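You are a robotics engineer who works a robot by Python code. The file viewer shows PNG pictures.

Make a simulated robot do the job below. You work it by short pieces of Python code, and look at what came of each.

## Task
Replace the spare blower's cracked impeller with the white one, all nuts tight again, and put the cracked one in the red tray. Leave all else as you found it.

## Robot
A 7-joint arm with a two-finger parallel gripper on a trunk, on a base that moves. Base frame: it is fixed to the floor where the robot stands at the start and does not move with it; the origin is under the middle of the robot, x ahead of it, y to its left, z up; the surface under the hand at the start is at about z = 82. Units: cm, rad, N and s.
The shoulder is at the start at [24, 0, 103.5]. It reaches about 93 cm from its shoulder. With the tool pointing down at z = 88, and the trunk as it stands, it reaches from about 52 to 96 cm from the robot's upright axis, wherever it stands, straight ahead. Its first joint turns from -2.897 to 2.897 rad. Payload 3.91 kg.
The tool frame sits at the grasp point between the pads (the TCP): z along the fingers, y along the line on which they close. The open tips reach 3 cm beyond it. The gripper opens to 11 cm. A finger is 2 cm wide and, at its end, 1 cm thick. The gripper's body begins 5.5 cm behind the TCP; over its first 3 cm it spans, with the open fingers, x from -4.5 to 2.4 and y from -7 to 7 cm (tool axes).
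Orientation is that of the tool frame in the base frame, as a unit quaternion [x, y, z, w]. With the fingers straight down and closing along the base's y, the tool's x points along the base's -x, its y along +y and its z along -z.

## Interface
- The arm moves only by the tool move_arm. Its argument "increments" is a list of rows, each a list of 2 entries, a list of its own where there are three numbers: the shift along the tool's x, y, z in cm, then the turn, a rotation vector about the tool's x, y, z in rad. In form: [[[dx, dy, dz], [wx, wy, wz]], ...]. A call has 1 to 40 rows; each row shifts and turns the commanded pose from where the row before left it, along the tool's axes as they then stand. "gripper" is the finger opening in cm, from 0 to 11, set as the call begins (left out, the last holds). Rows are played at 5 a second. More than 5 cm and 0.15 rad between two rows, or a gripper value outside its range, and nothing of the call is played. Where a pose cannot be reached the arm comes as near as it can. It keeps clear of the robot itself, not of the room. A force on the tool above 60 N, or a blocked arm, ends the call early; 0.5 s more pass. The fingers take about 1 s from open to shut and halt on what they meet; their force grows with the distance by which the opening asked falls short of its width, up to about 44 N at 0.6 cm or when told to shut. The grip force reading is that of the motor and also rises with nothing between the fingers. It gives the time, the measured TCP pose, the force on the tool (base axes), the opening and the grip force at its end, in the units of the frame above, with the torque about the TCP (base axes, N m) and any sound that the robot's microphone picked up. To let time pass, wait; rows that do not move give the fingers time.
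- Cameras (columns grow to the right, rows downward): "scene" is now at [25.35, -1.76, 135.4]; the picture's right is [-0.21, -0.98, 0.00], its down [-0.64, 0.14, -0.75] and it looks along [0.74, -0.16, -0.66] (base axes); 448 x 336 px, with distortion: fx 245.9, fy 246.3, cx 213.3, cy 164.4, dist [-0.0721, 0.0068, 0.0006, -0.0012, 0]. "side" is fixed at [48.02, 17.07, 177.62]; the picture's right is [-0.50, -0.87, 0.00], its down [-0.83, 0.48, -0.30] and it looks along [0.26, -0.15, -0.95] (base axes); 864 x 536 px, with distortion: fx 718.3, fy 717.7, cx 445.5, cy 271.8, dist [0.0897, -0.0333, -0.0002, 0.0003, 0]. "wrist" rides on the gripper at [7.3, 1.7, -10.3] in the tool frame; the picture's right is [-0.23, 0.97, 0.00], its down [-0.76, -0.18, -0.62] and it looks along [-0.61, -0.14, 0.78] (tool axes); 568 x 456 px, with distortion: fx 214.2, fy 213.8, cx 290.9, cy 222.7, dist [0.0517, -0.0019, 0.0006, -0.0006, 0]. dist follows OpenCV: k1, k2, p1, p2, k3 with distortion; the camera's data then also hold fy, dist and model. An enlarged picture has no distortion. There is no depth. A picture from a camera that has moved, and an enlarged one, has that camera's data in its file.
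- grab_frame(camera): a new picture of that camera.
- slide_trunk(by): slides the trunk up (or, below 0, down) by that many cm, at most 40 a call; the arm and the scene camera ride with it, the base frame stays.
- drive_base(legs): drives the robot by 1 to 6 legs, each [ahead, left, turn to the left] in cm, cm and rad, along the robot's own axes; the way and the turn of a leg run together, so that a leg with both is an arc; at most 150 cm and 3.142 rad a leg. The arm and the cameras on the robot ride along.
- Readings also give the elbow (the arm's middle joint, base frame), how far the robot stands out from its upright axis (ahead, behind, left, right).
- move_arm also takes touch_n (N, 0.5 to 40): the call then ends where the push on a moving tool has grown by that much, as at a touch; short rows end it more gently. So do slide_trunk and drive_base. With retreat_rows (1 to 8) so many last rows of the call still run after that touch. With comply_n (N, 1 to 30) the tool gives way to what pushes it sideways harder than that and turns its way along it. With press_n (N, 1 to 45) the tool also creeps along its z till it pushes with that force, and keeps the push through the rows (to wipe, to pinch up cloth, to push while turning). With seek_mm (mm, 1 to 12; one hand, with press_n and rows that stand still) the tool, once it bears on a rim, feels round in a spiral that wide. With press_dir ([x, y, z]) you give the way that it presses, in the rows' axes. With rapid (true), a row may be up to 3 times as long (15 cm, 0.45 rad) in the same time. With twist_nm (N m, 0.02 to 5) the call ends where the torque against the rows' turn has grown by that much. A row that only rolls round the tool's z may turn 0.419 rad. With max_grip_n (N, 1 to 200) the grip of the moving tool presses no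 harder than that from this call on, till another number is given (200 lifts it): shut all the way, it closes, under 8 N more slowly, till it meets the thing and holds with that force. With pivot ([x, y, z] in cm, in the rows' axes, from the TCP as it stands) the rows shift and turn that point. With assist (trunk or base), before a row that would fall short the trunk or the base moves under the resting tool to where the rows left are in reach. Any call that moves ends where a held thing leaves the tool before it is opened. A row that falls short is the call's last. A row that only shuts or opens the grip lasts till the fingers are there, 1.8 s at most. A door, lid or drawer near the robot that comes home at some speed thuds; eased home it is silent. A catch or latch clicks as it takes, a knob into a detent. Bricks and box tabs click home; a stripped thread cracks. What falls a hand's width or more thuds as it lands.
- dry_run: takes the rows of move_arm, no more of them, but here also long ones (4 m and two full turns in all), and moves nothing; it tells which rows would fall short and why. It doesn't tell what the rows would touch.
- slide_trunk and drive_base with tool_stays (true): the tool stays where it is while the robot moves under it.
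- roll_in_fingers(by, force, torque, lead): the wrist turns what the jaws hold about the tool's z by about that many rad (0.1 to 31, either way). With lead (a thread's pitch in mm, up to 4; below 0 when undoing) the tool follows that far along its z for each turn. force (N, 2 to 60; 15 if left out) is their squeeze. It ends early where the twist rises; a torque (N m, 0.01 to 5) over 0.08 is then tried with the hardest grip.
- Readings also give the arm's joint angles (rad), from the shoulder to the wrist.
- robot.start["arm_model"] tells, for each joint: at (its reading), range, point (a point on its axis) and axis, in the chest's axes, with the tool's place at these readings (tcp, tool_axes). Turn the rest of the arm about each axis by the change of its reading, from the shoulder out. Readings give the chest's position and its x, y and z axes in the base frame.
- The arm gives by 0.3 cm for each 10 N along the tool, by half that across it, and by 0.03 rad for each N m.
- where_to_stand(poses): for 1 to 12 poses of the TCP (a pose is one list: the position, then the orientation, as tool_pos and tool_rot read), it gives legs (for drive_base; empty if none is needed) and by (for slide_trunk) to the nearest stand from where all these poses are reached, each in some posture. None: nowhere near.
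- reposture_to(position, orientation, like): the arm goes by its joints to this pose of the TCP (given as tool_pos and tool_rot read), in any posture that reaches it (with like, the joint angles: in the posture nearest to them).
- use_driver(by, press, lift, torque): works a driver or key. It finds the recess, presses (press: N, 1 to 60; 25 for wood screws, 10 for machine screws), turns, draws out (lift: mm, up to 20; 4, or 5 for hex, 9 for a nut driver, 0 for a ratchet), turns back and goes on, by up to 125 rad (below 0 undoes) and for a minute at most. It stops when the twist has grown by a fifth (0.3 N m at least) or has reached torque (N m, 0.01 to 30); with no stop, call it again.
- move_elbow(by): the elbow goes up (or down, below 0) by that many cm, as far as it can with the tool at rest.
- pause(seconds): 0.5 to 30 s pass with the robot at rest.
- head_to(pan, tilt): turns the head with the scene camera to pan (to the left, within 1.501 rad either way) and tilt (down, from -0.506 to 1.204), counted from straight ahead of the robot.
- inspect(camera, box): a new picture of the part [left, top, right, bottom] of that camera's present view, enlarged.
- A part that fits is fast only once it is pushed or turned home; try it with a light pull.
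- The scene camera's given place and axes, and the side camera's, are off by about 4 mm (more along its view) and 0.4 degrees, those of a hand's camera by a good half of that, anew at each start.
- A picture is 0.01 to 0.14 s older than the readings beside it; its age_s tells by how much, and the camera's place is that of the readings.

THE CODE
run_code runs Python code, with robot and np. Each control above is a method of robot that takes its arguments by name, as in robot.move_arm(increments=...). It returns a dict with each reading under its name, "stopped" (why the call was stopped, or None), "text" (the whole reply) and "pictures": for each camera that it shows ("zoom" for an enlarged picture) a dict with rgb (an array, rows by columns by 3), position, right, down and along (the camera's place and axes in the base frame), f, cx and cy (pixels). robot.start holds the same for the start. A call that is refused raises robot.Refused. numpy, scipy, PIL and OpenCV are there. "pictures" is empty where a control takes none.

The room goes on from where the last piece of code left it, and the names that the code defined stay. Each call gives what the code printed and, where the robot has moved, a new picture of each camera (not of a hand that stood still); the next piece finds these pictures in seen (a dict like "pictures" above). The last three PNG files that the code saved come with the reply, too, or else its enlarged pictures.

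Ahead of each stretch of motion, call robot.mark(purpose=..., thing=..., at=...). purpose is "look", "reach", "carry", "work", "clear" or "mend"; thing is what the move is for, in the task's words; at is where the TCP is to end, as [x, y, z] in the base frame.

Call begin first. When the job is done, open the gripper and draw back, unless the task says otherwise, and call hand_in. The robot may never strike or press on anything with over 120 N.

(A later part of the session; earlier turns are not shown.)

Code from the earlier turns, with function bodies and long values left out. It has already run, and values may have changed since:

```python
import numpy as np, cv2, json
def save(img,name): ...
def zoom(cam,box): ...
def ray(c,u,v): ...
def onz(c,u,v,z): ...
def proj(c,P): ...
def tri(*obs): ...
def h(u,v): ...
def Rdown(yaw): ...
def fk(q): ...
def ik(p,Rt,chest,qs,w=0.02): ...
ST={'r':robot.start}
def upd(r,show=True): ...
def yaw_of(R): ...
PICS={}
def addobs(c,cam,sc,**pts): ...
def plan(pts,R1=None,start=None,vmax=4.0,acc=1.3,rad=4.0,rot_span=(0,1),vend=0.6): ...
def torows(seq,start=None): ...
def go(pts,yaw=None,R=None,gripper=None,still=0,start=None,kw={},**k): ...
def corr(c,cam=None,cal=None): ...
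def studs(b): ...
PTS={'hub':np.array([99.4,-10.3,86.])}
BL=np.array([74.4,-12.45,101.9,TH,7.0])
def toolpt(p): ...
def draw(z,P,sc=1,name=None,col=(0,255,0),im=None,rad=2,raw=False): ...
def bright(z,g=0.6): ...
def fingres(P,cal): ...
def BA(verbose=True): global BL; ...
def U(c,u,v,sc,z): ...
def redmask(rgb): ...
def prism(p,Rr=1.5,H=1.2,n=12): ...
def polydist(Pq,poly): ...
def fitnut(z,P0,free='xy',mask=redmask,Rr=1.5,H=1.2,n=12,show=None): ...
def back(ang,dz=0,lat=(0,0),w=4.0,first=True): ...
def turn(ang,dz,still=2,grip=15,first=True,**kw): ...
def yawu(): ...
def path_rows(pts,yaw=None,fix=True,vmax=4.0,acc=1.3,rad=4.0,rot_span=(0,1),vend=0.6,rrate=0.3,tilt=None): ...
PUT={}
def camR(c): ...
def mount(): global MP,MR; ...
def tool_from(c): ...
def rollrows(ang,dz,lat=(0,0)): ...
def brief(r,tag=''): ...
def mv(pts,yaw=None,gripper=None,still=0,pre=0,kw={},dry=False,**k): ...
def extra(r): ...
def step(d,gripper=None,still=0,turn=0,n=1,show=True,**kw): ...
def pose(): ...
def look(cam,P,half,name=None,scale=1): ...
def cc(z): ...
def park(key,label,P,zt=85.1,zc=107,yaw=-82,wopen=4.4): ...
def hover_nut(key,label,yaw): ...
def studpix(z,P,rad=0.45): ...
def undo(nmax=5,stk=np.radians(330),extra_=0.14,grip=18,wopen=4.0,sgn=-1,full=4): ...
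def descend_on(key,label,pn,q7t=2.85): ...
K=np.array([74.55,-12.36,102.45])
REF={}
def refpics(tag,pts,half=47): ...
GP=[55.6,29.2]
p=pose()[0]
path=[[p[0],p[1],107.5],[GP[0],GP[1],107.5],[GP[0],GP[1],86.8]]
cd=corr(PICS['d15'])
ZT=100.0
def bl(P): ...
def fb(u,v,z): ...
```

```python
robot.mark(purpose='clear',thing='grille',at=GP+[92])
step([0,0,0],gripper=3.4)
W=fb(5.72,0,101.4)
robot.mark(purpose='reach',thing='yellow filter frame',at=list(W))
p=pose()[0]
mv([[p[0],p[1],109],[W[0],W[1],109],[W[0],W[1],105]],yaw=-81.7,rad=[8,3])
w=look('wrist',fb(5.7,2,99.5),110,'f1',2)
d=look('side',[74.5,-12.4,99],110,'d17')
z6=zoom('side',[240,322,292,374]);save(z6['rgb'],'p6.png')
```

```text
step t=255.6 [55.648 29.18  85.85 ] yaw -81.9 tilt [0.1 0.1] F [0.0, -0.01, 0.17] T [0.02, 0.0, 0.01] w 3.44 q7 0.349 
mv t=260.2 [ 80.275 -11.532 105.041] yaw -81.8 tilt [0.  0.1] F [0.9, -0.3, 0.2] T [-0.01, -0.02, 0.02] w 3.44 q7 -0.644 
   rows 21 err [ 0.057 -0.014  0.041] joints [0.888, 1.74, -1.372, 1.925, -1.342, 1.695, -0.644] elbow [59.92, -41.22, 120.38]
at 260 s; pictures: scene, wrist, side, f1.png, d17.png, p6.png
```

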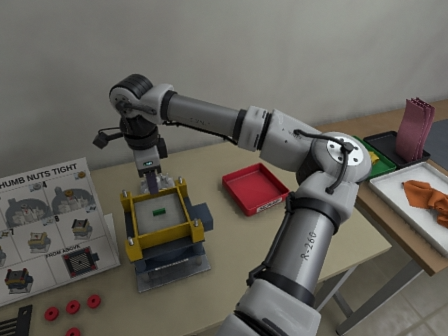

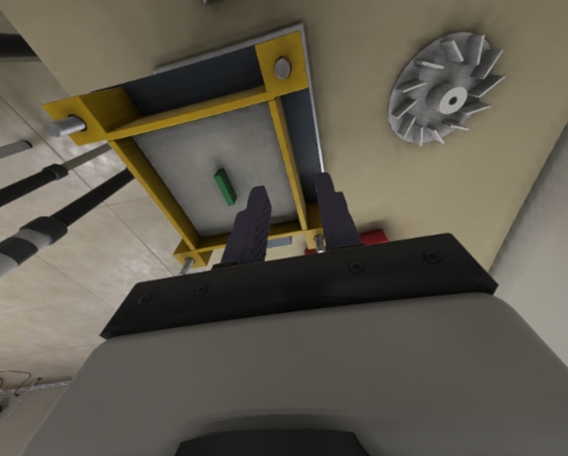

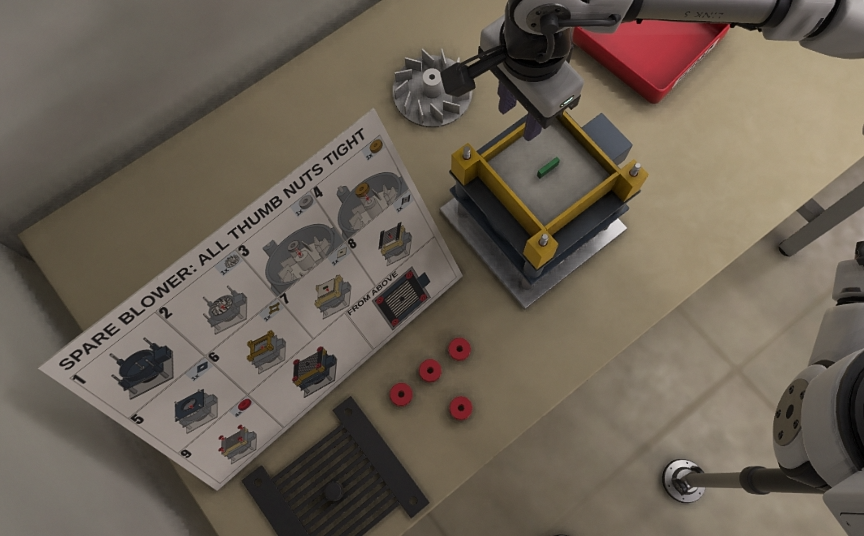

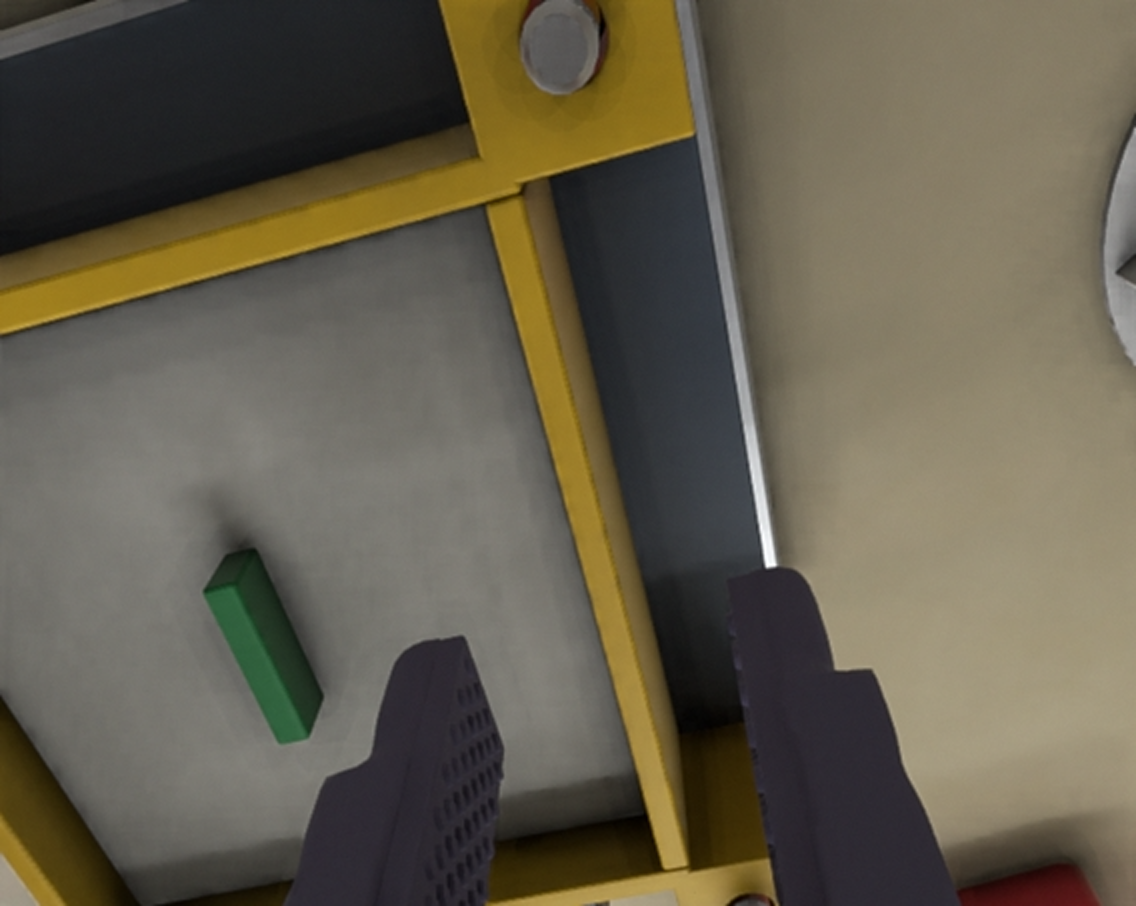

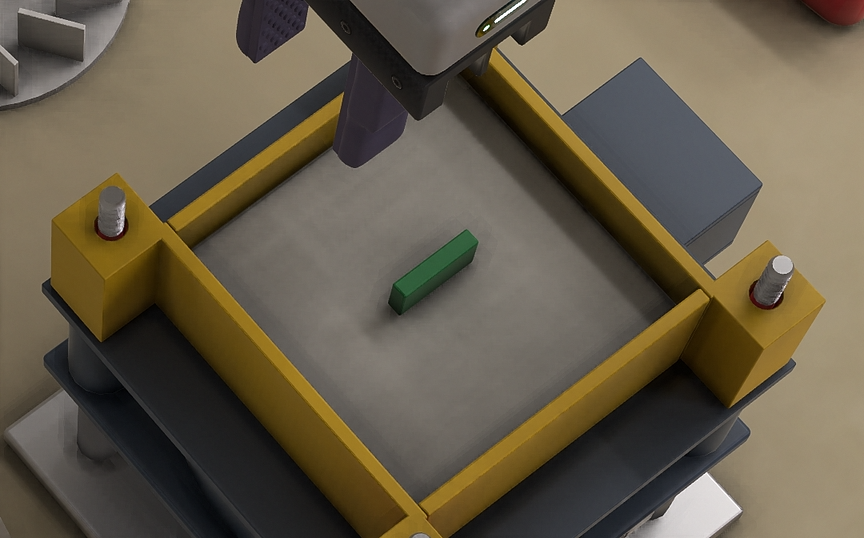

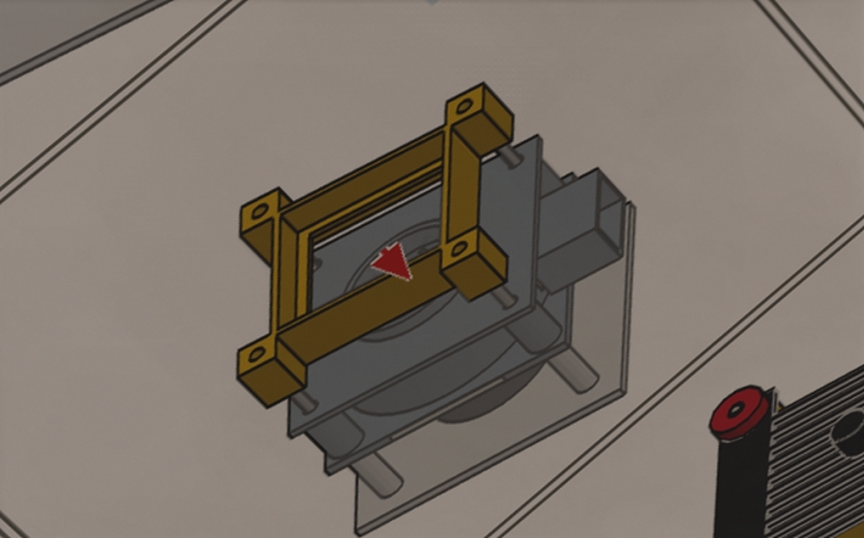

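```python
c=cc(PICS['f1']);cd=corr(PICS['d17'])
print('wall corner',[ (bl(P),e) for P,e in [tri((c,*h(487,206)),(cd,179,230))]])
print('blk corner',[ (bl(P),e) for P,e in [tri((c,*h(694,134)),(cd,117,173))]])
print('tab top',[ (bl(P),e) for P,e in [tri((c,*h(204,590)),(cd,403,290))]])
print('tab base',[ (bl(P),e) for P,e in [tri((c,*h(255,547)),(cd,388,303))]])
print('frame bottom',[bl(onz(cd,103,340,z)) for z in (95.8,96,96.2)])
E=[bl(U(c,*p,2,100.0)) for p in ((487,206),(664,868),(521,196),(688,866))];print(E,'tool',bl(pose()[0]))
addobs(PICS['f1'],'wrist',2,FL=(560,48))
um=np.mean([e[0] for e in E]);print(um,np.degrees(np.arctan2(E[1][0]+E[3][0]-E[0][0]-E[2][0],E[0][1]+E[2][1]-E[1][1]-E[3][1])))
```

```text
wall corner [(array([  5.572,   5.542, 100.038]), [0.01, 0.01])]
blk corner [(array([ 8.229,  5.739, 99.975]), [0.05, 0.05])]
tab top [(array([ -0.148,   1.546, 100.001]), [0.05, 0.05])]
tab base [(array([ 0.25 ,  1.509, 98.447]), [0.0, 0.0])]
frame bottom [array([ 5.6  ,  8.339, 95.8  ]), array([ 5.532,  8.399, 96.   ]), array([ 5.464,  8.459, 96.2  ])]
[array([  5.572,   5.545, 100.   ]), array([  5.564,  -5.445, 100.   ]), array([  6.011,   5.553, 100.   ]), array([  6. ,  -5.5, 100. ])] tool [  5.774  -0.022 105.041]
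5.786553404190059 -0.04852722787799213
at 260 s; pictures: none, as the robot has not moved
```

```python
W=fb(5.787,0,101.7)
mv([W],yaw=-81.7,vmax=1.3,gripper=2.6)
r=step([0,0,0],gripper=0,max_grip_n=200,still=2)
refpics('fr',{'NL':PTS['NL']-[0,0,1],'FL':PTS['FL']-[0,0,1]})
d=look('side',[74.5,-12.4,99],130,'d18')
F=np.array(r['mean force'])
robot.mark(purpose='carry',thing='yellow filter frame with the filter',at=[73,-37,87.7])
if np.linalg.norm(F)<8:
    r=step([0,0,6.6],n=10,touch_n=10,still=2)
w=look('wrist',toolpt([3,-4,2]),250,'f2',2)
d=look('side',[74.5,-12.4,101],140,'d19')
```

```text
mv t=261.4 [ 80.274 -11.54  101.685] yaw -81.4 tilt [-0. -0.] F [-0.3, -0.6, -0.2] T [0.0, 0.01, 0.01] w 2.63 q7 -0.646 
   rows 3 err [-0.011 -0.032 -0.015] joints [0.892, 1.7, -1.429, 1.951, -1.398, 1.653, -0.646] elbow [60.45, -41.34, 118.67]
step t=262.5 [ 80.273 -11.539 101.69 ] yaw -81.4 tilt [-0. -0.] F [-0.35, -0.07, 0.19] T [0.01, 0.01, -0.05] w 0.44 q7 -0.644 
step t=265.7 [ 80.235 -11.514 108.314] yaw -81.5 tilt [-0.1 -0.3] F [0.16, 0.09, -2.39] T [0.01, -0.18, 0.01] w 0.44 q7 -0.66
at 266 s; pictures: scene, wrist, side, d18.png, f2.png, d19.png
```

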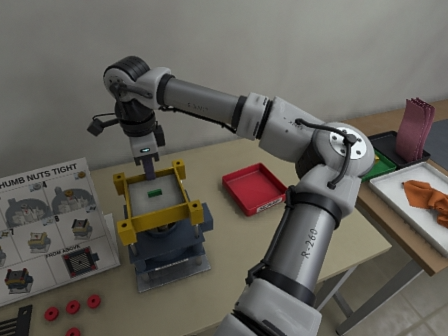

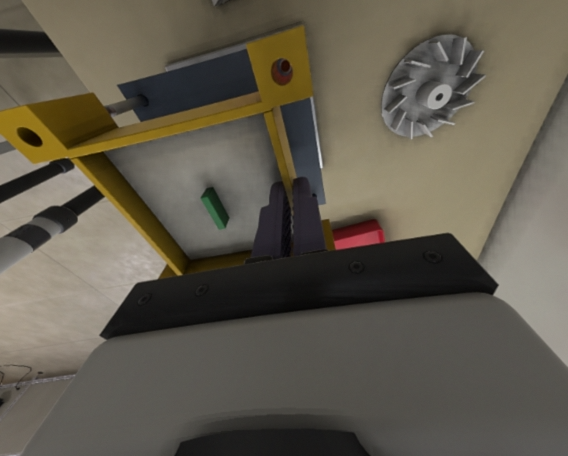

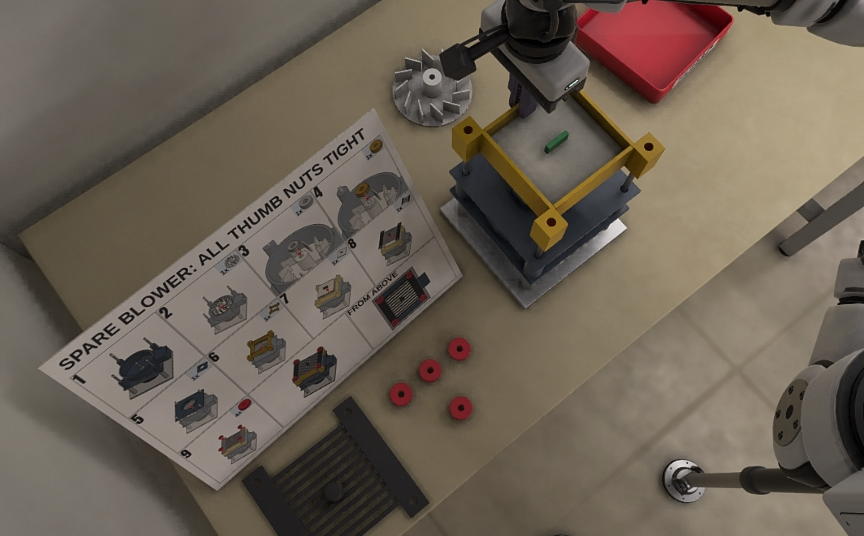

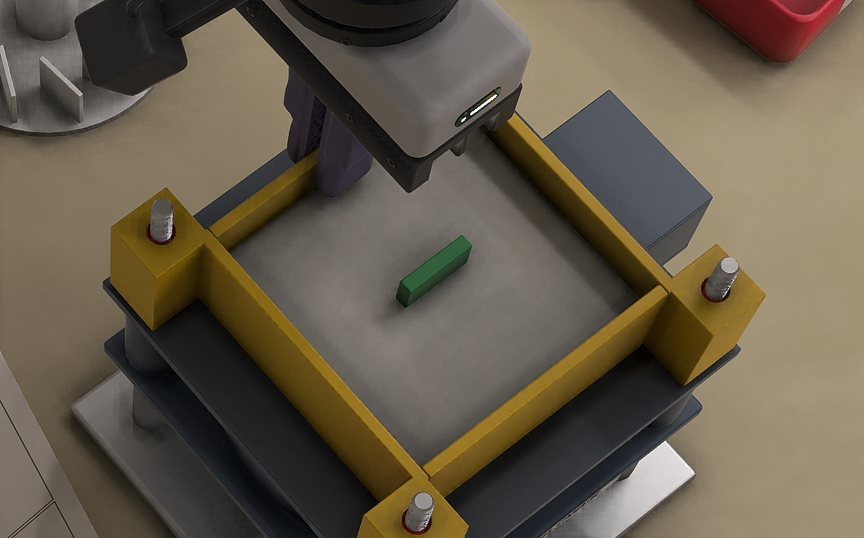

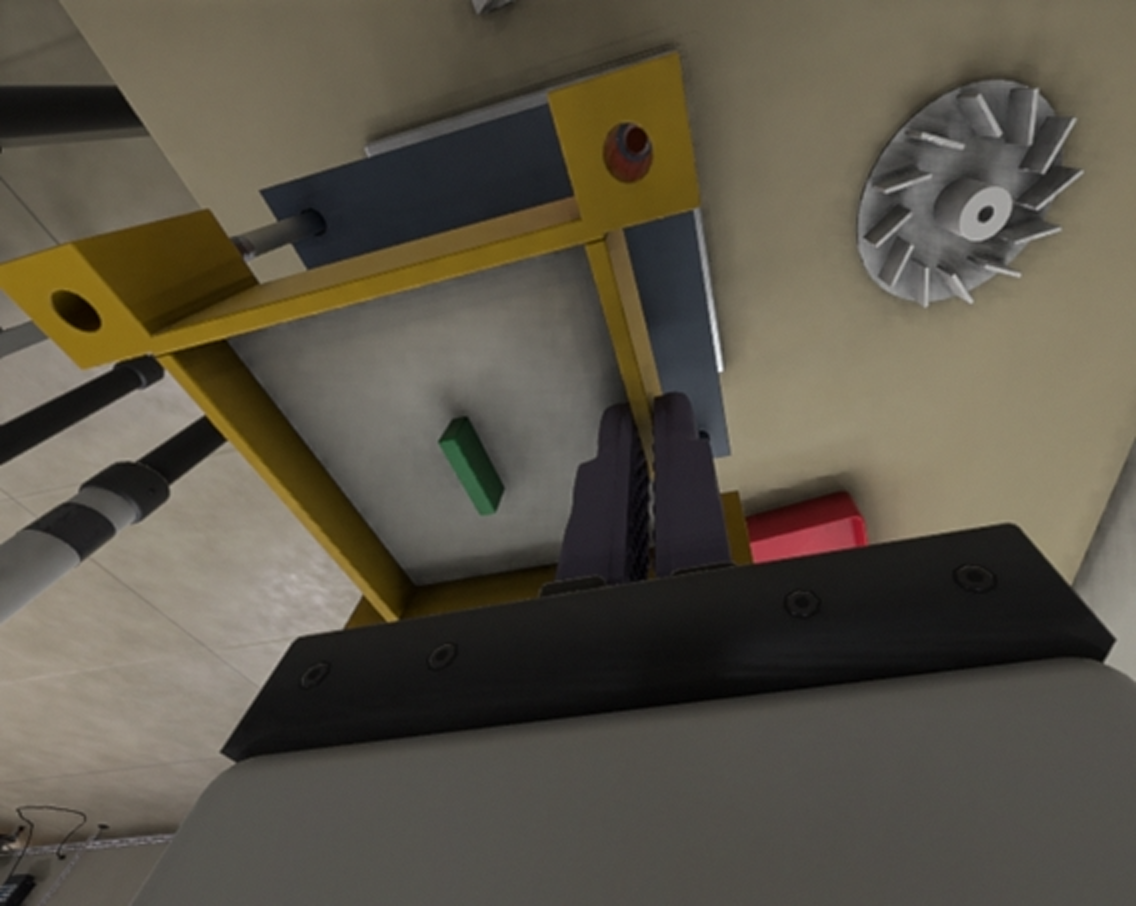

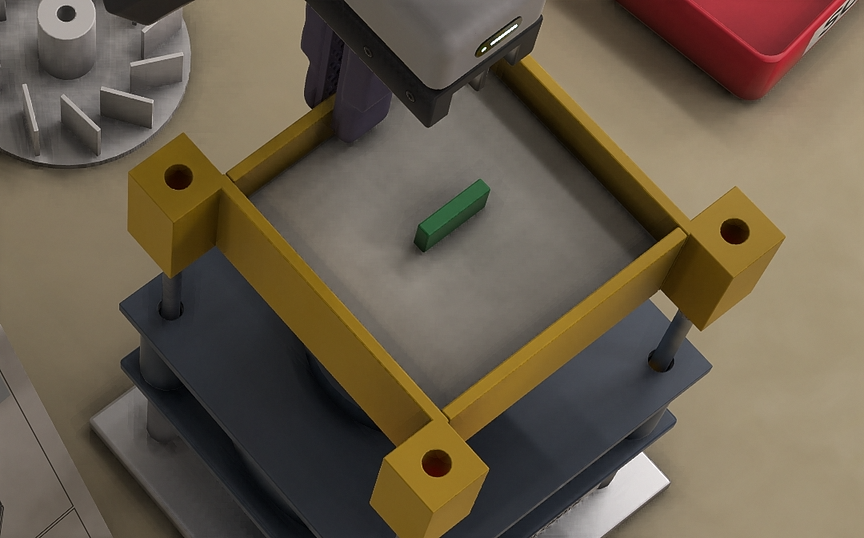

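```python
FP=fb(-5.2,-28,87.7)
p=pose()[0]
path=[[p[0],p[1],109.2],[FP[0],FP[1],109.2],[FP[0],FP[1],88.7]]
mv(path,dry=True,fix=False)
mv(path,rad=[.8,8],vmax=3.2,acc=1.0,fix=False)
r=step([0,0,-1.8],n=8,touch_n=4,still=0)
w=look('wrist',toolpt([3,-4,2]),250,'f3',2)
d=look('side',[74.5,-12.4,96],120,'d20')
s=look('scene',[74.5,-12.4,96],52,'s20',2)
```

```text
16 every row is in reach
mv t=269.8 [ 73.447 -40.667  88.441] yaw -81.5 tilt [-0.1 -0.3] F [-0.5, 0.1, -3.0] T [0.04, -0.17, -0.02] w 0.44 q7 -1.304 
   rows 18 err [-0.006  0.134 -0.259] joints [1.55, 1.585, -1.698, 1.965, -1.611, 1.452, -1.304] elbow [39.54, -51.96, 113.62]
step t=271.0 [ 73.5   -40.702  88.363] yaw -81.5 tilt [-0.3 -0.3] F [0.2, -0.5, -2.8] T [0.1, -0.06, 0.03] w 0.44 q7 -1.307 stopped in row 4: the force on the tool changed by as much as was asked; the commanded pose now lies on the row's line, as far along as the tool got
at 271 s; pictures: scene, wrist, side, f3.png, d20.png, s20.png
```

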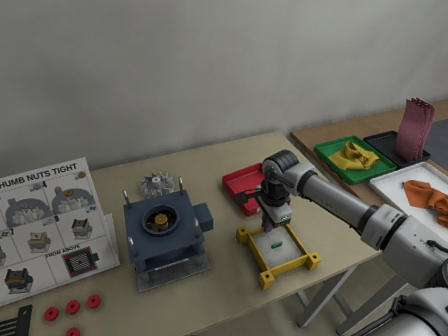

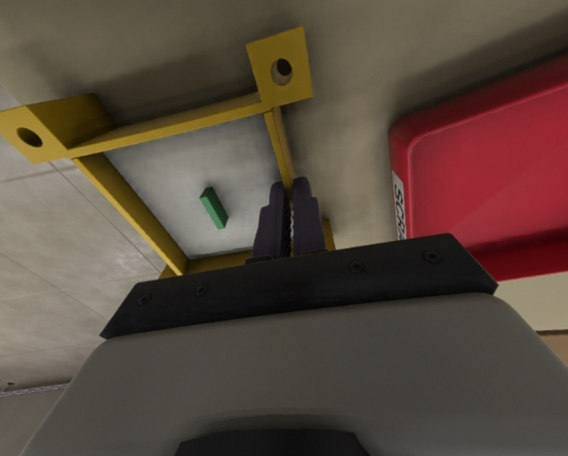

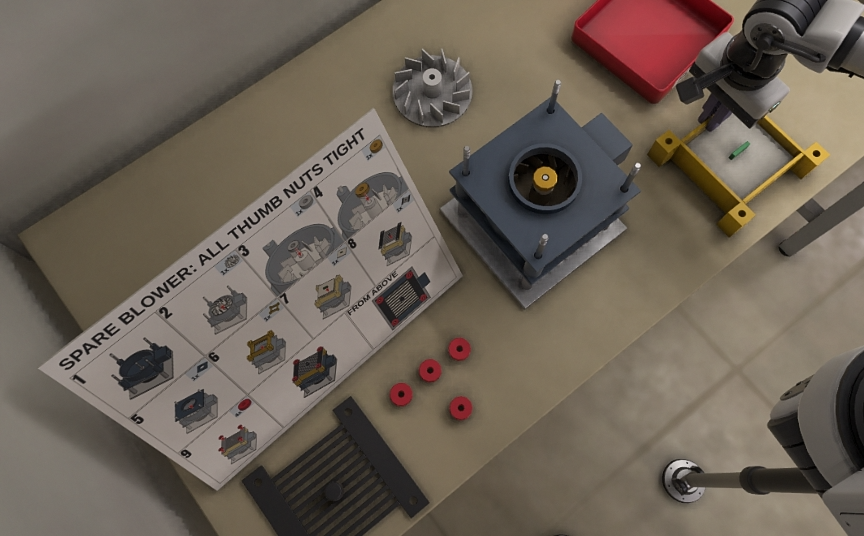

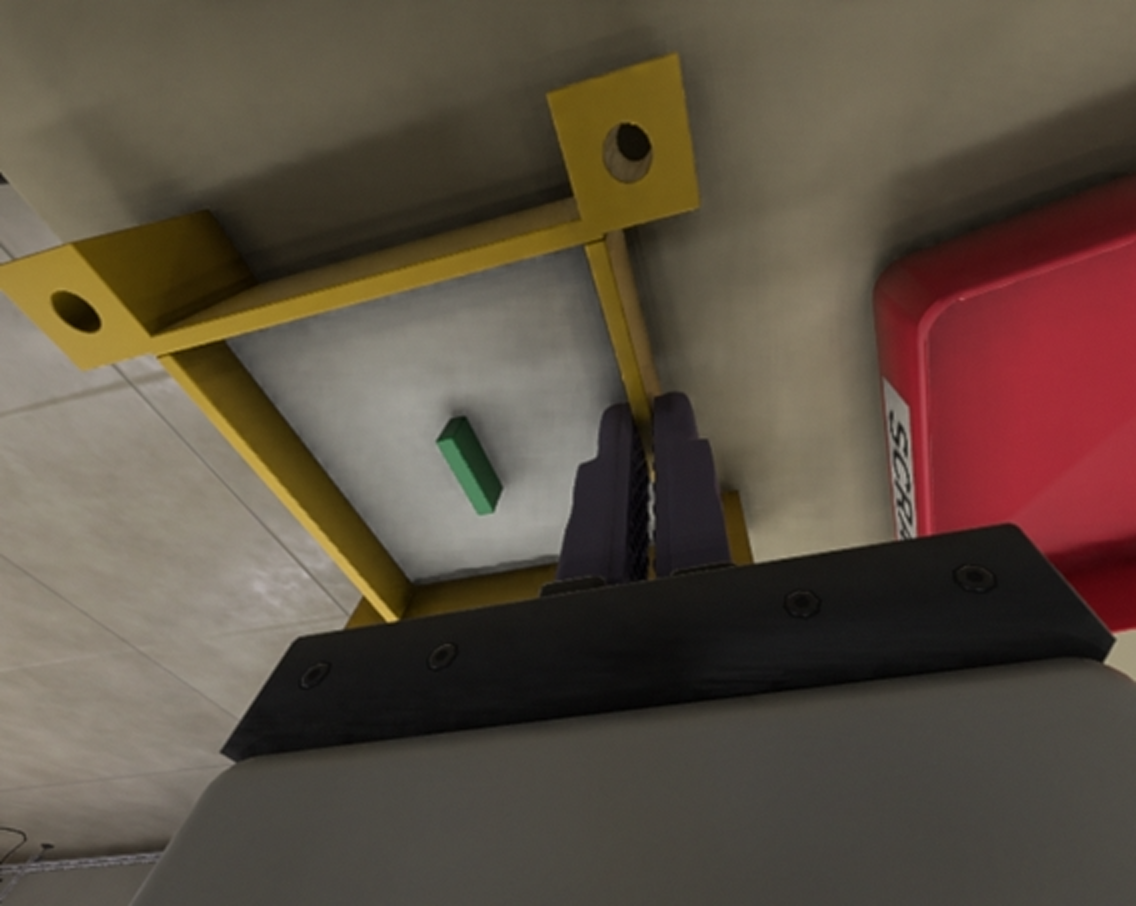

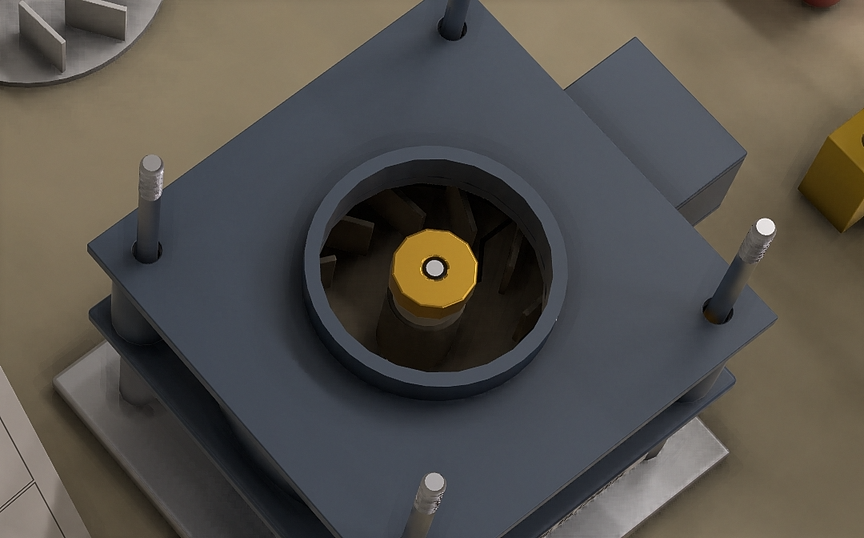

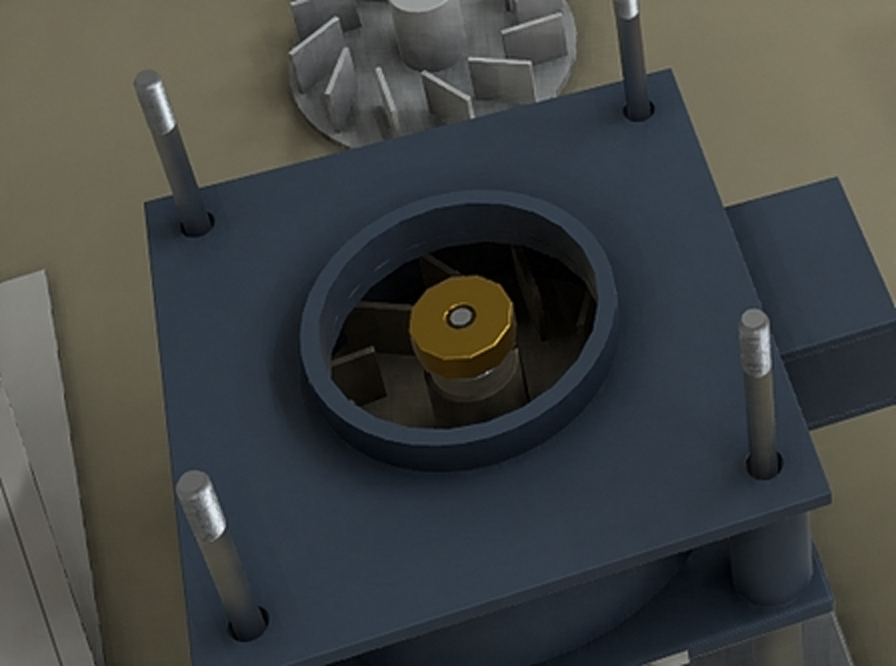

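```python
cd=corr(PICS['d20']);cs=corr(PICS['s20'])
print('cover FL corner',[(bl(P),e) for P,e in [tri((cd,87,245),(cs,*h(145,202)))]])
print('cover NR corner',[(bl(P),e) for P,e in [tri((cd,776,317),(cs,*h(831,497)))]])
print('shaft top',[(bl(P),e) for P,e in [tri((cd,435,268.5),(cs,*h(460.5,316.5)))]])
print('NL',[(bl(P),e) for P,e in [tri((cd,434,481),(cs,*h(194,481)))]])
d=look('side',fb(-11,-28,85),110,'d21');s=look('scene',fb(-11,-28,85),52,'s21',2)
z=look('wrist',toolpt([7,-12.8,1.7]),47,'f3_NL',1.5)
a=PICS['fr_NL'];print(a['cx'],a['cy'],z['cx'],z['cy'])
save(np.hstack([bright(a)['rgb'],bright(z)['rgb']]),'cmp.png')
```

```text
cover FL corner [(array([ 8.519,  8.485, 95.251]), [0.03, 0.03])]
cover NR corner [(array([-8.408, -8.517, 95.02 ]), [0.07, 0.07])]
shaft top [(array([-0.009,  0.018, 96.35 ]), [0.0, 0.0])]
NL [(array([ -6.983,   6.979, 101.891]), [0.02, 0.02])]
1701.7 749.2 1701.3 767.3
at 271 s; pictures: s21.png, f3_NL.png, cmp.png
```

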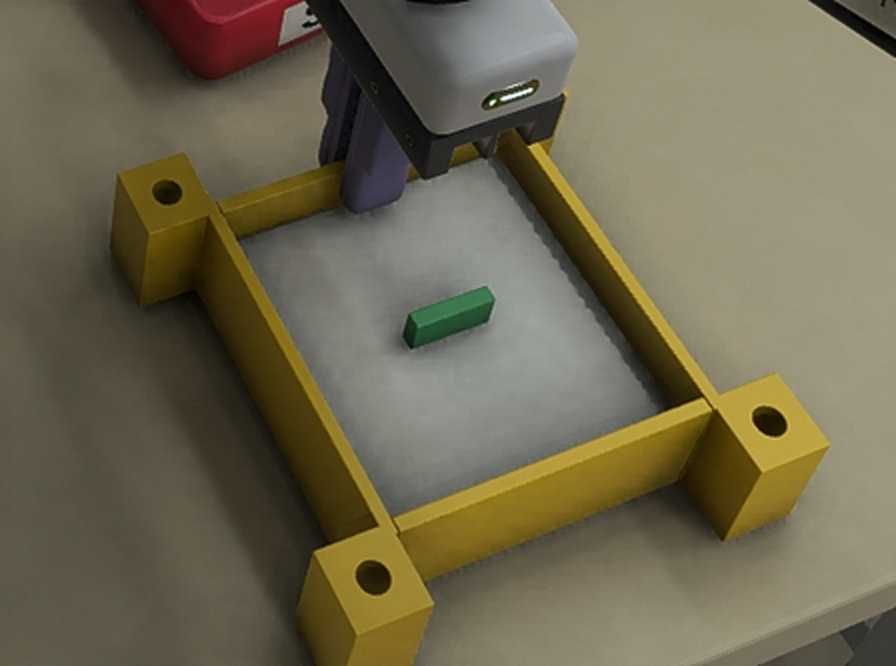

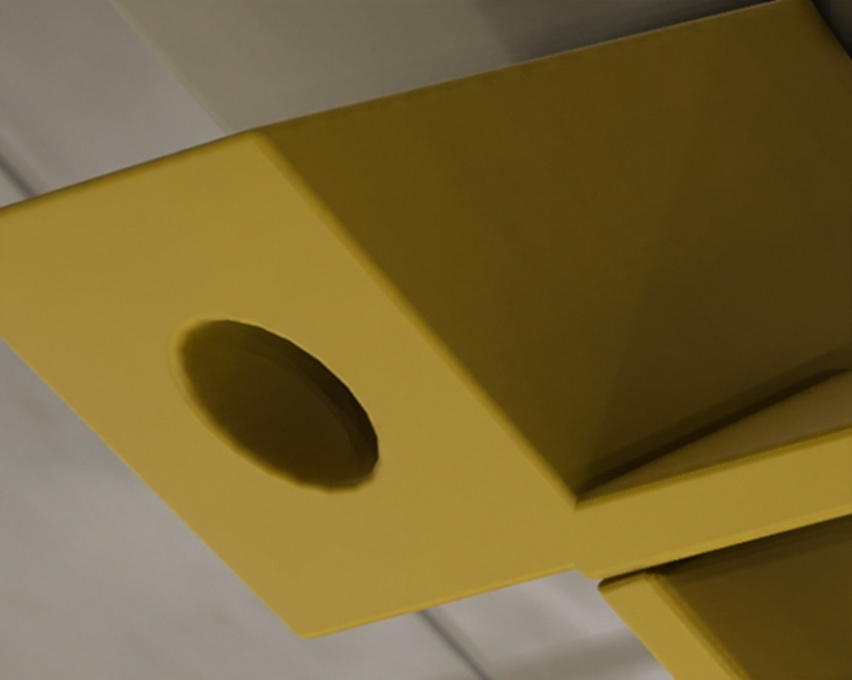

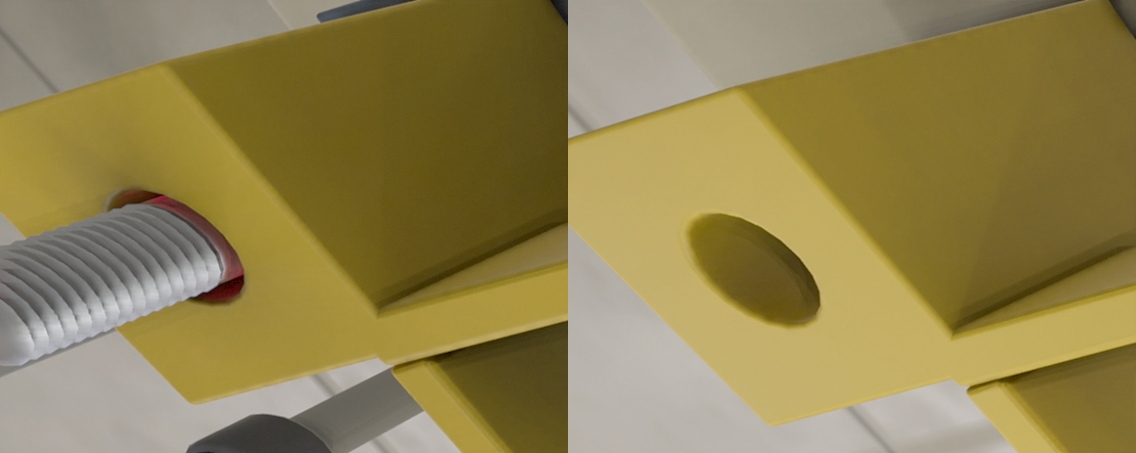

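```python
for z in (96.2,96.45,96.7):print(z,[bl(onz(cd,*p,z)) for p in ((303,266),(568,262),(435,145),(436,386))])
print('ring by scene',[bl(U(cs,*p,2,96.45)) for p in ((300,335),(619,300),(470,190),(450,446))])
step([0,0,-.06],gripper=3.0)
PUT['frame']=(pose()[0].copy(),yawu())
robot.mark(purpose='clear',thing='yellow filter frame',at=[FP[0],FP[1],95])
p=pose()[0]
step([0,0,2.6],n=2,gripper=3.0)
Cc=fb(0,0,98.5)
robot.mark(purpose='reach',thing='cover of the blower',at=list(Cc))
mv([[p[0],p[1],107.5],[Cc[0],Cc[1],108],[Cc[0],Cc[1],102]],yaw=-81.7,rad=[6,4],gripper=11,vend=1.0)
w=look('wrist',fb(0,1,96),150,'c1',2)
```

```text
96.2 [array([ 2.919,  3.453, 96.2  ]), array([-2.617, -3.79 , 96.2  ]), array([ 3.613, -3.116, 96.2  ]), array([-3.292,  2.764, 96.2  ])]
96.45 [array([ 2.842,  3.543, 96.45 ]), array([-2.677, -3.678, 96.45 ]), array([ 3.534, -3.006, 96.45 ]), array([-3.35 ,  2.856, 96.45 ])]
96.7 [array([ 2.765,  3.634, 96.7  ]), array([-2.737, -3.566, 96.7  ]), array([ 3.455, -2.895, 96.7  ]), array([-3.408,  2.949, 96.7  ])]
ring by scene [array([ 0.835,  4.475, 96.45 ]), array([-1.08 , -4.438, 96.45 ]), array([ 4.513, -1.143, 96.45 ]), array([-4.282,  1.101, 96.45 ])]
step t=271.7 [ 73.503 -40.672  88.213] yaw -81.5 tilt [-0.2 -0.3] F [0.6, 0.4, 0.3] T [-0.01, -0.01, 0.0] w 3.05 q7 -1.307 
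step t=272.5 [ 73.326 -40.777  90.87 ] yaw -81.4 tilt [-0.2 -0.2] F [0.4, -0.6, -0.1] T [0.02, 0.02, 0.0] w 3.05 q7 -1.309 
mv t=275.8 [ 74.865 -12.391 102.136] yaw -82.0 tilt [ 0.3 -0.1] F [-0.5, -0.5, -0.4] T [-0.01, 0.01, 0.01] w 11.02 q7 -0.581 
   rows 14 err [ 0.306 -0.048  0.136] joints [1.016, 1.843, -1.459, 2.138, -1.288, 1.517, -0.581] elbow [56.49, -43.28, 123.58]
at 276 s; pictures: scene, wrist, side, c1.png
```

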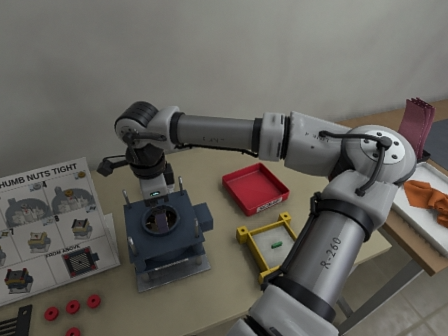

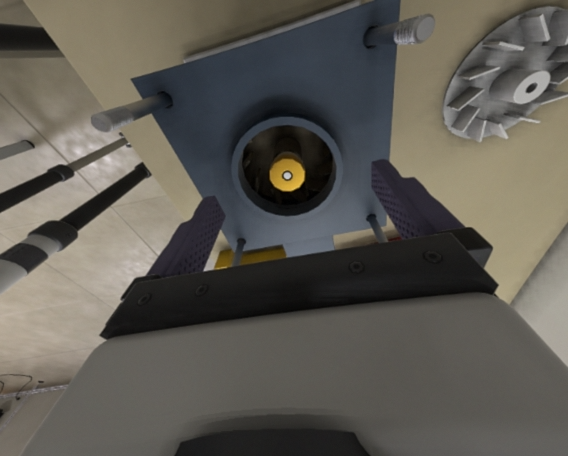

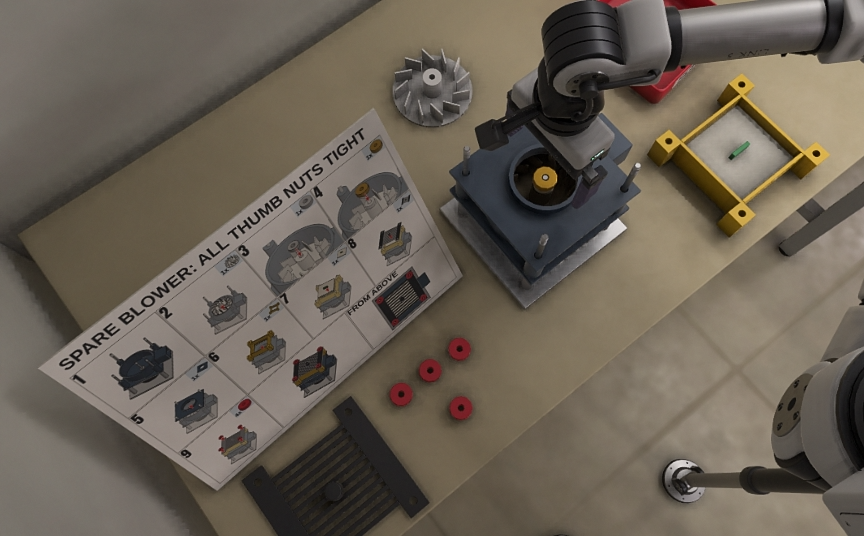

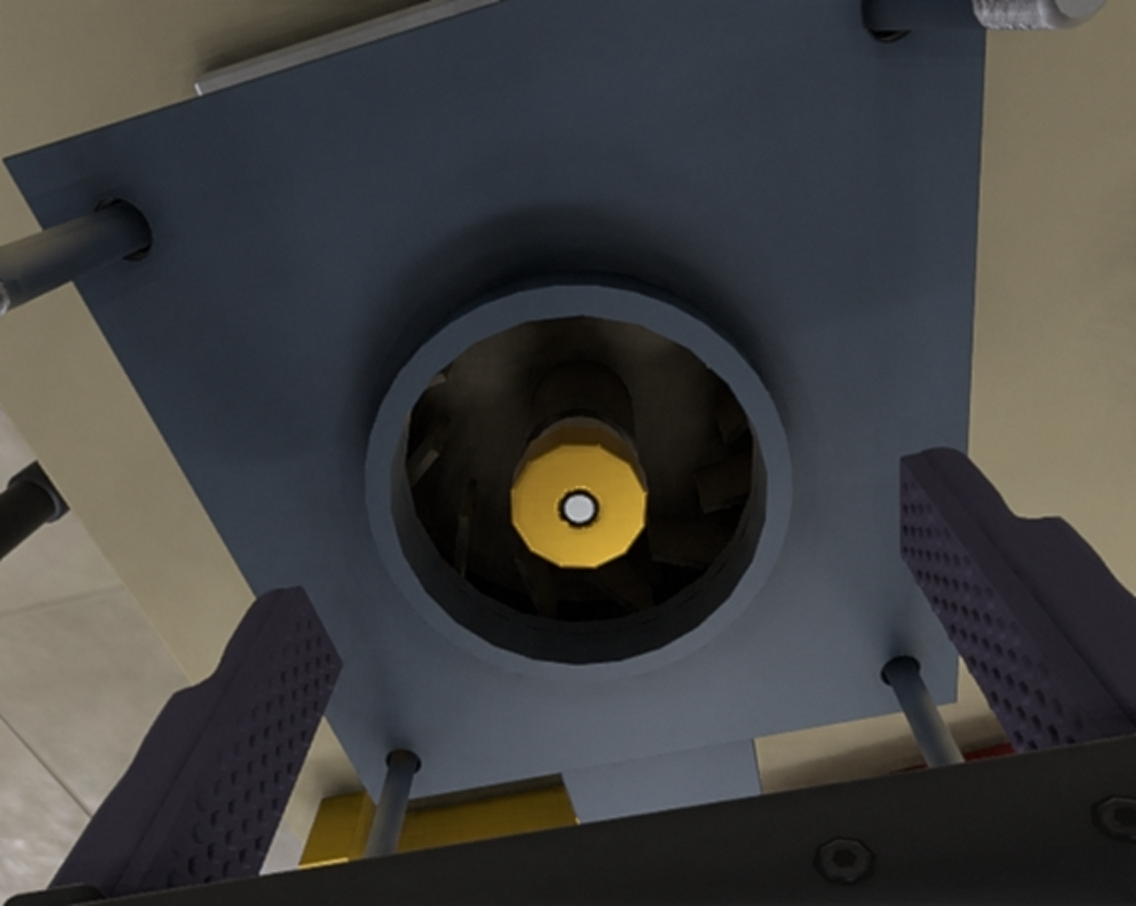

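```python
PTS['shaft']=fb(0,0,96.35)
addobs(PICS['d20'],'side',1,shaft=(435,268.5));addobs(PICS['s20'],'scene',2,shaft=(460.5,316.5),NL=(194,481));addobs(PICS['c1'],'wrist',2,shaft=(579,508))
G=U(cc(PICS['c1']),579,508,2,96.35);print(G,bl(G),pose()[0])
mv([[G[0],G[1],100.5],[G[0],G[1],98.47]],yaw=-81.7,vmax=1.2,rad=.6)
r=step([0,0,0],gripper=0,max_grip_n=35,still=2)
refpics('cv',{'NL':fb(-7,7,96.5),'FL':fb(7,7,96.5)})
w=look('wrist',fb(0,1,96),230,'c2',2)
F=np.array(r['mean force'])
robot.mark(purpose='carry',thing='cover of the blower',at=list(fb(-11,-47.5,85.7)))
if np.linalg.norm(F)<8:
    r=step([0,0,7.9],n=11,touch_n=10,still=2)
w=look('wrist',toolpt([3,0,3]),250,'c3',2)
d=look('side',[74.5,-12.4,101],140,'d22')
```

```text
[ 74.535 -12.445  96.35 ] [-0.038 -0.098 96.35 ] [ 74.865 -12.391 102.136]
mv t=276.9 [ 74.411 -12.396  98.341] yaw -81.4 tilt [-0.1  0.4] F [-0.7, -0.3, 2.0] T [0.03, 0.09, -0.02] w 11.02 q7 -0.572 
   rows 4 err [-0.124  0.05  -0.129] joints [1.018, 1.798, -1.534, 2.173, -1.358, 1.466, -0.572] elbow [56.53, -43.72, 121.31]
step t=278.6 [ 74.432 -12.411  98.351] yaw -81.4 tilt [-0.   0.4] F [0.05, -0.03, 0.68] T [-0.19, 0.43, 0.08] w 8.97 q7 -0.572 
step t=282.4 [ 74.468 -12.451 106.403] yaw -81.6 tilt [-0.2  0.4] F [0.19, -0.14, -4.35] T [0.01, 0.01, -0.01] w 8.97 q7 -0.611
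at 282 s; pictures: scene, wrist, side, c2.png, c3.png, d22.png
```

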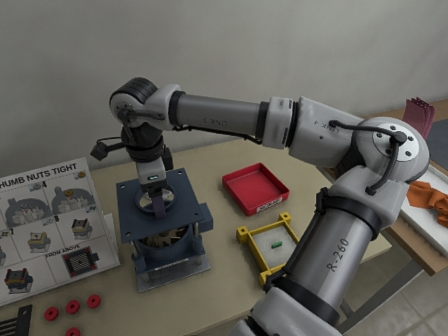

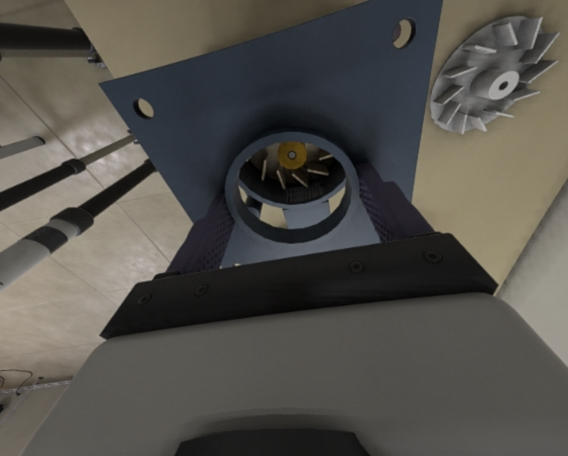

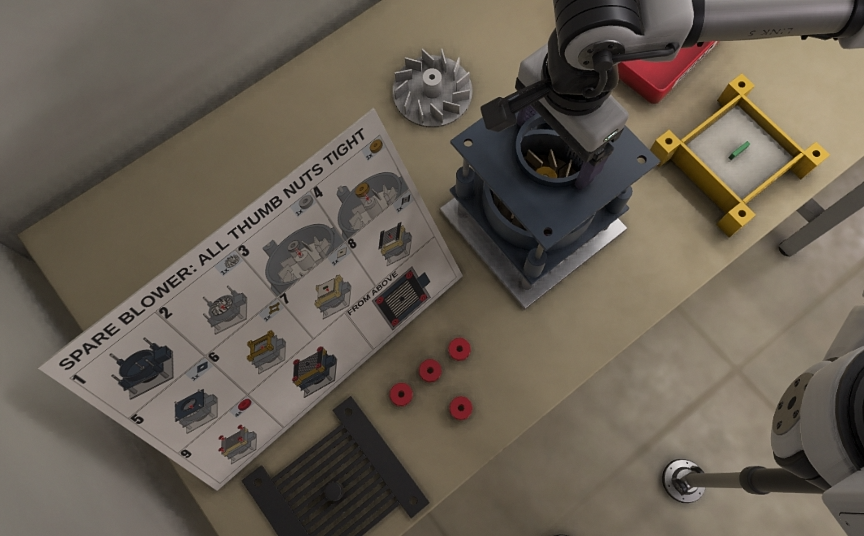

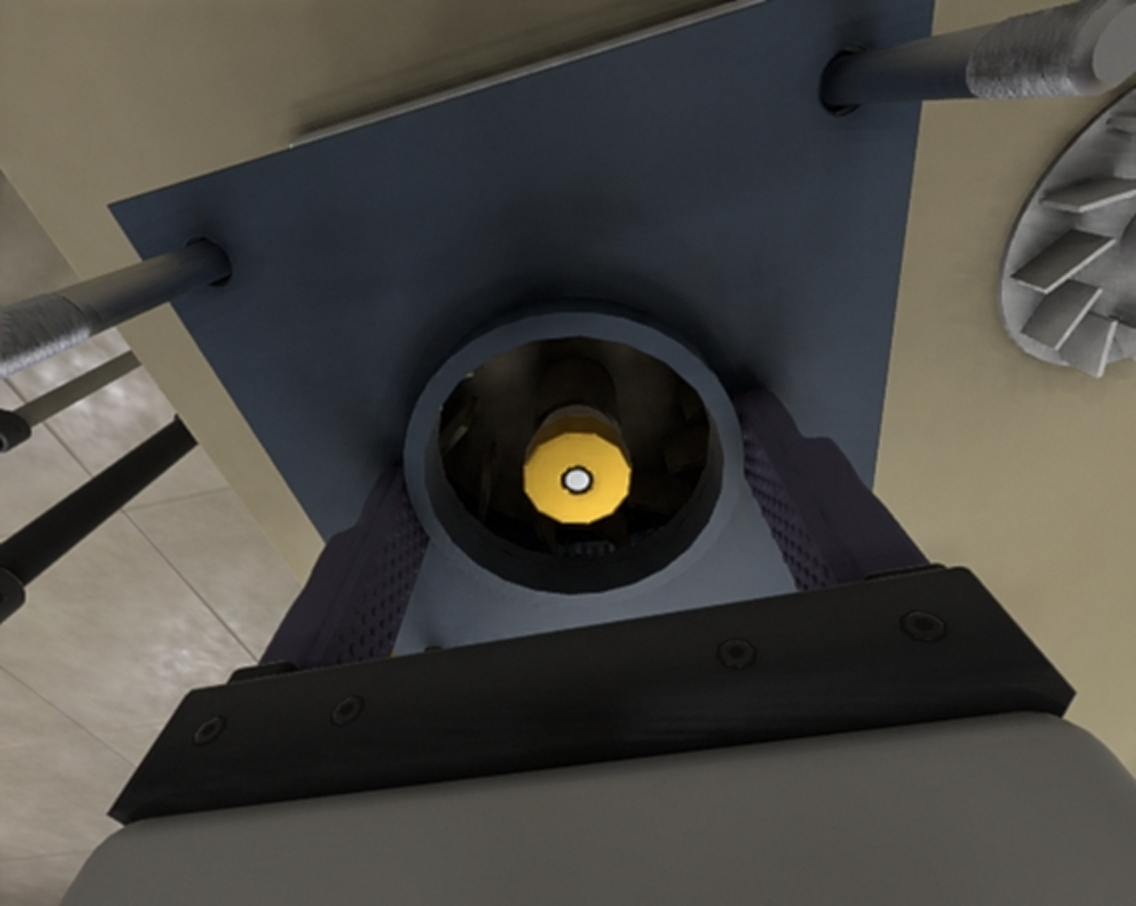

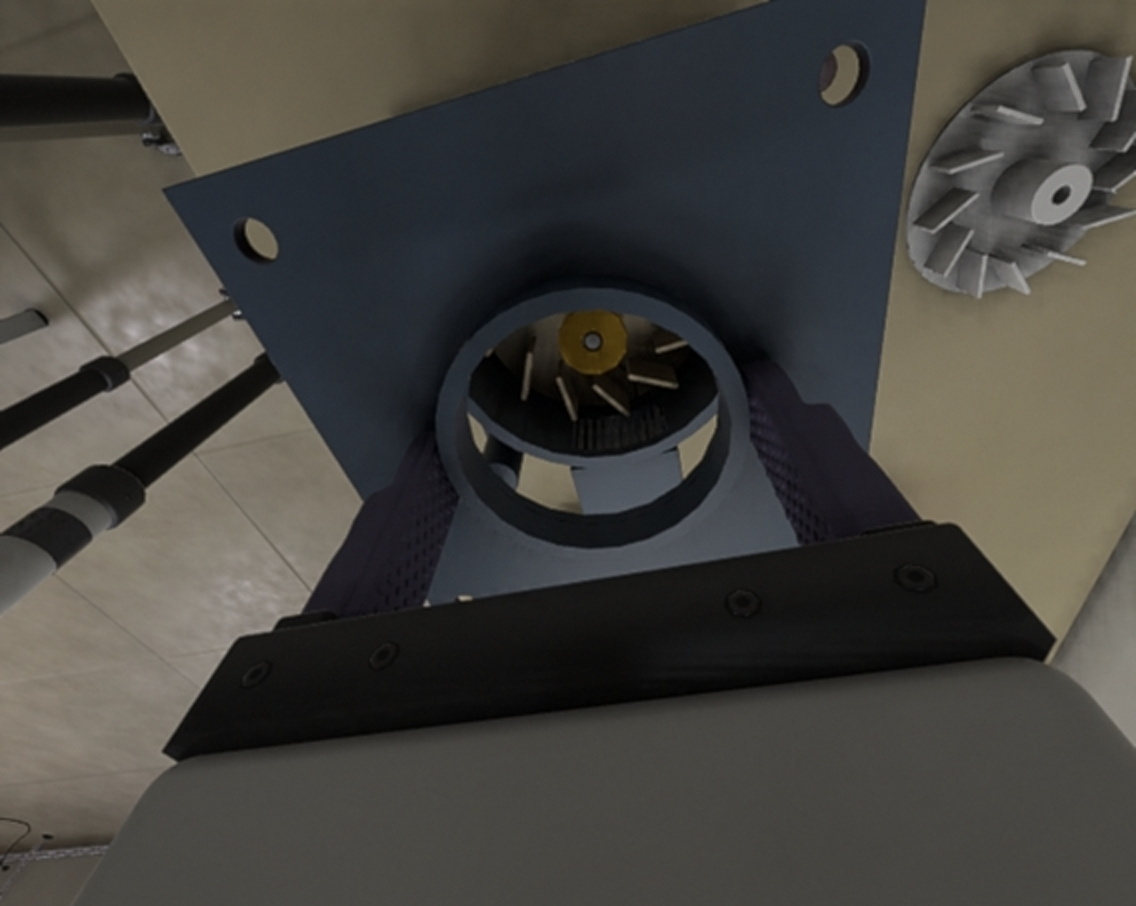

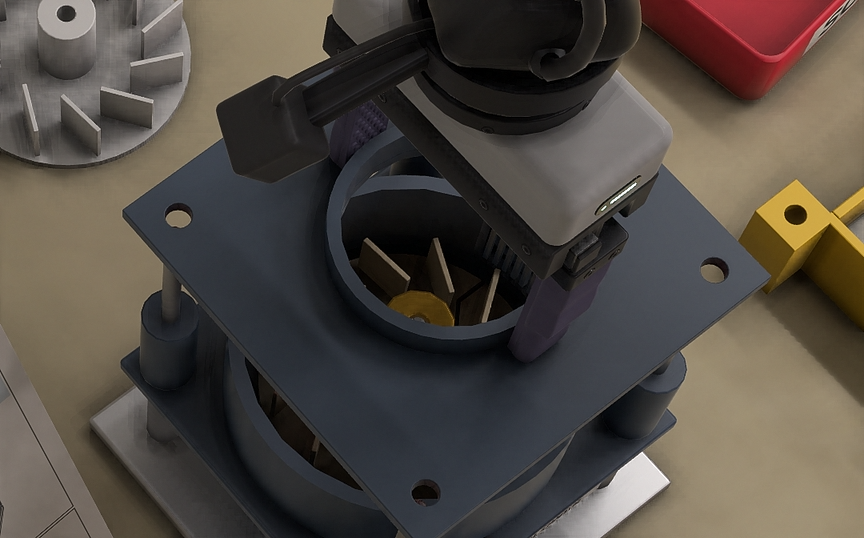

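```python
CP=fb(-11,-47.3,85.4)
p=pose()[0]
path=[[p[0],p[1],107],[CP[0],CP[1],107],[CP[0],CP[1],86.5]]
mv(path,dry=True,fix=False)
mv(path,rad=[.5,9],vmax=3.2,acc=1.0,fix=False)
r=step([0,0,-1.8],n=8,touch_n=5,still=0)
w=look('wrist',toolpt([3,0,3]),250,'c4',2)
d=look('side',[74.5,-12.4,94],85,'d23')
s=look('scene',[74.5,-12.4,94],40,'s23',2)
```

```text
20 every row is in reach
mv t=287.6 [ 70.506 -60.798  86.516] yaw -81.4 tilt [-0.   0.5] F [0.2, 0.2, -4.1] T [-0.01, 0.02, 0.02] w 8.97 q7 -1.874 
   rows 24 err [ 0.008 -0.063  0.016] joints [1.653, 1.506, -1.667, 1.494, -1.621, 1.471, -1.874] elbow [35.75, -52.18, 111.08]
step t=289.5 [ 70.398 -60.675  85.704] yaw -81.4 tilt [-0.1  0.3] F [-0.2, 0.3, -3.6] T [-0.07, 0.1, 0.05] w 8.97 q7 -1.878 stopped in row 7: the force on the tool changed by as much as was asked; the commanded pose now lies on the row's line, as far along as the tool got
at 289 s; pictures: scene, wrist, side, c4.png, d23.png, s23.png
```

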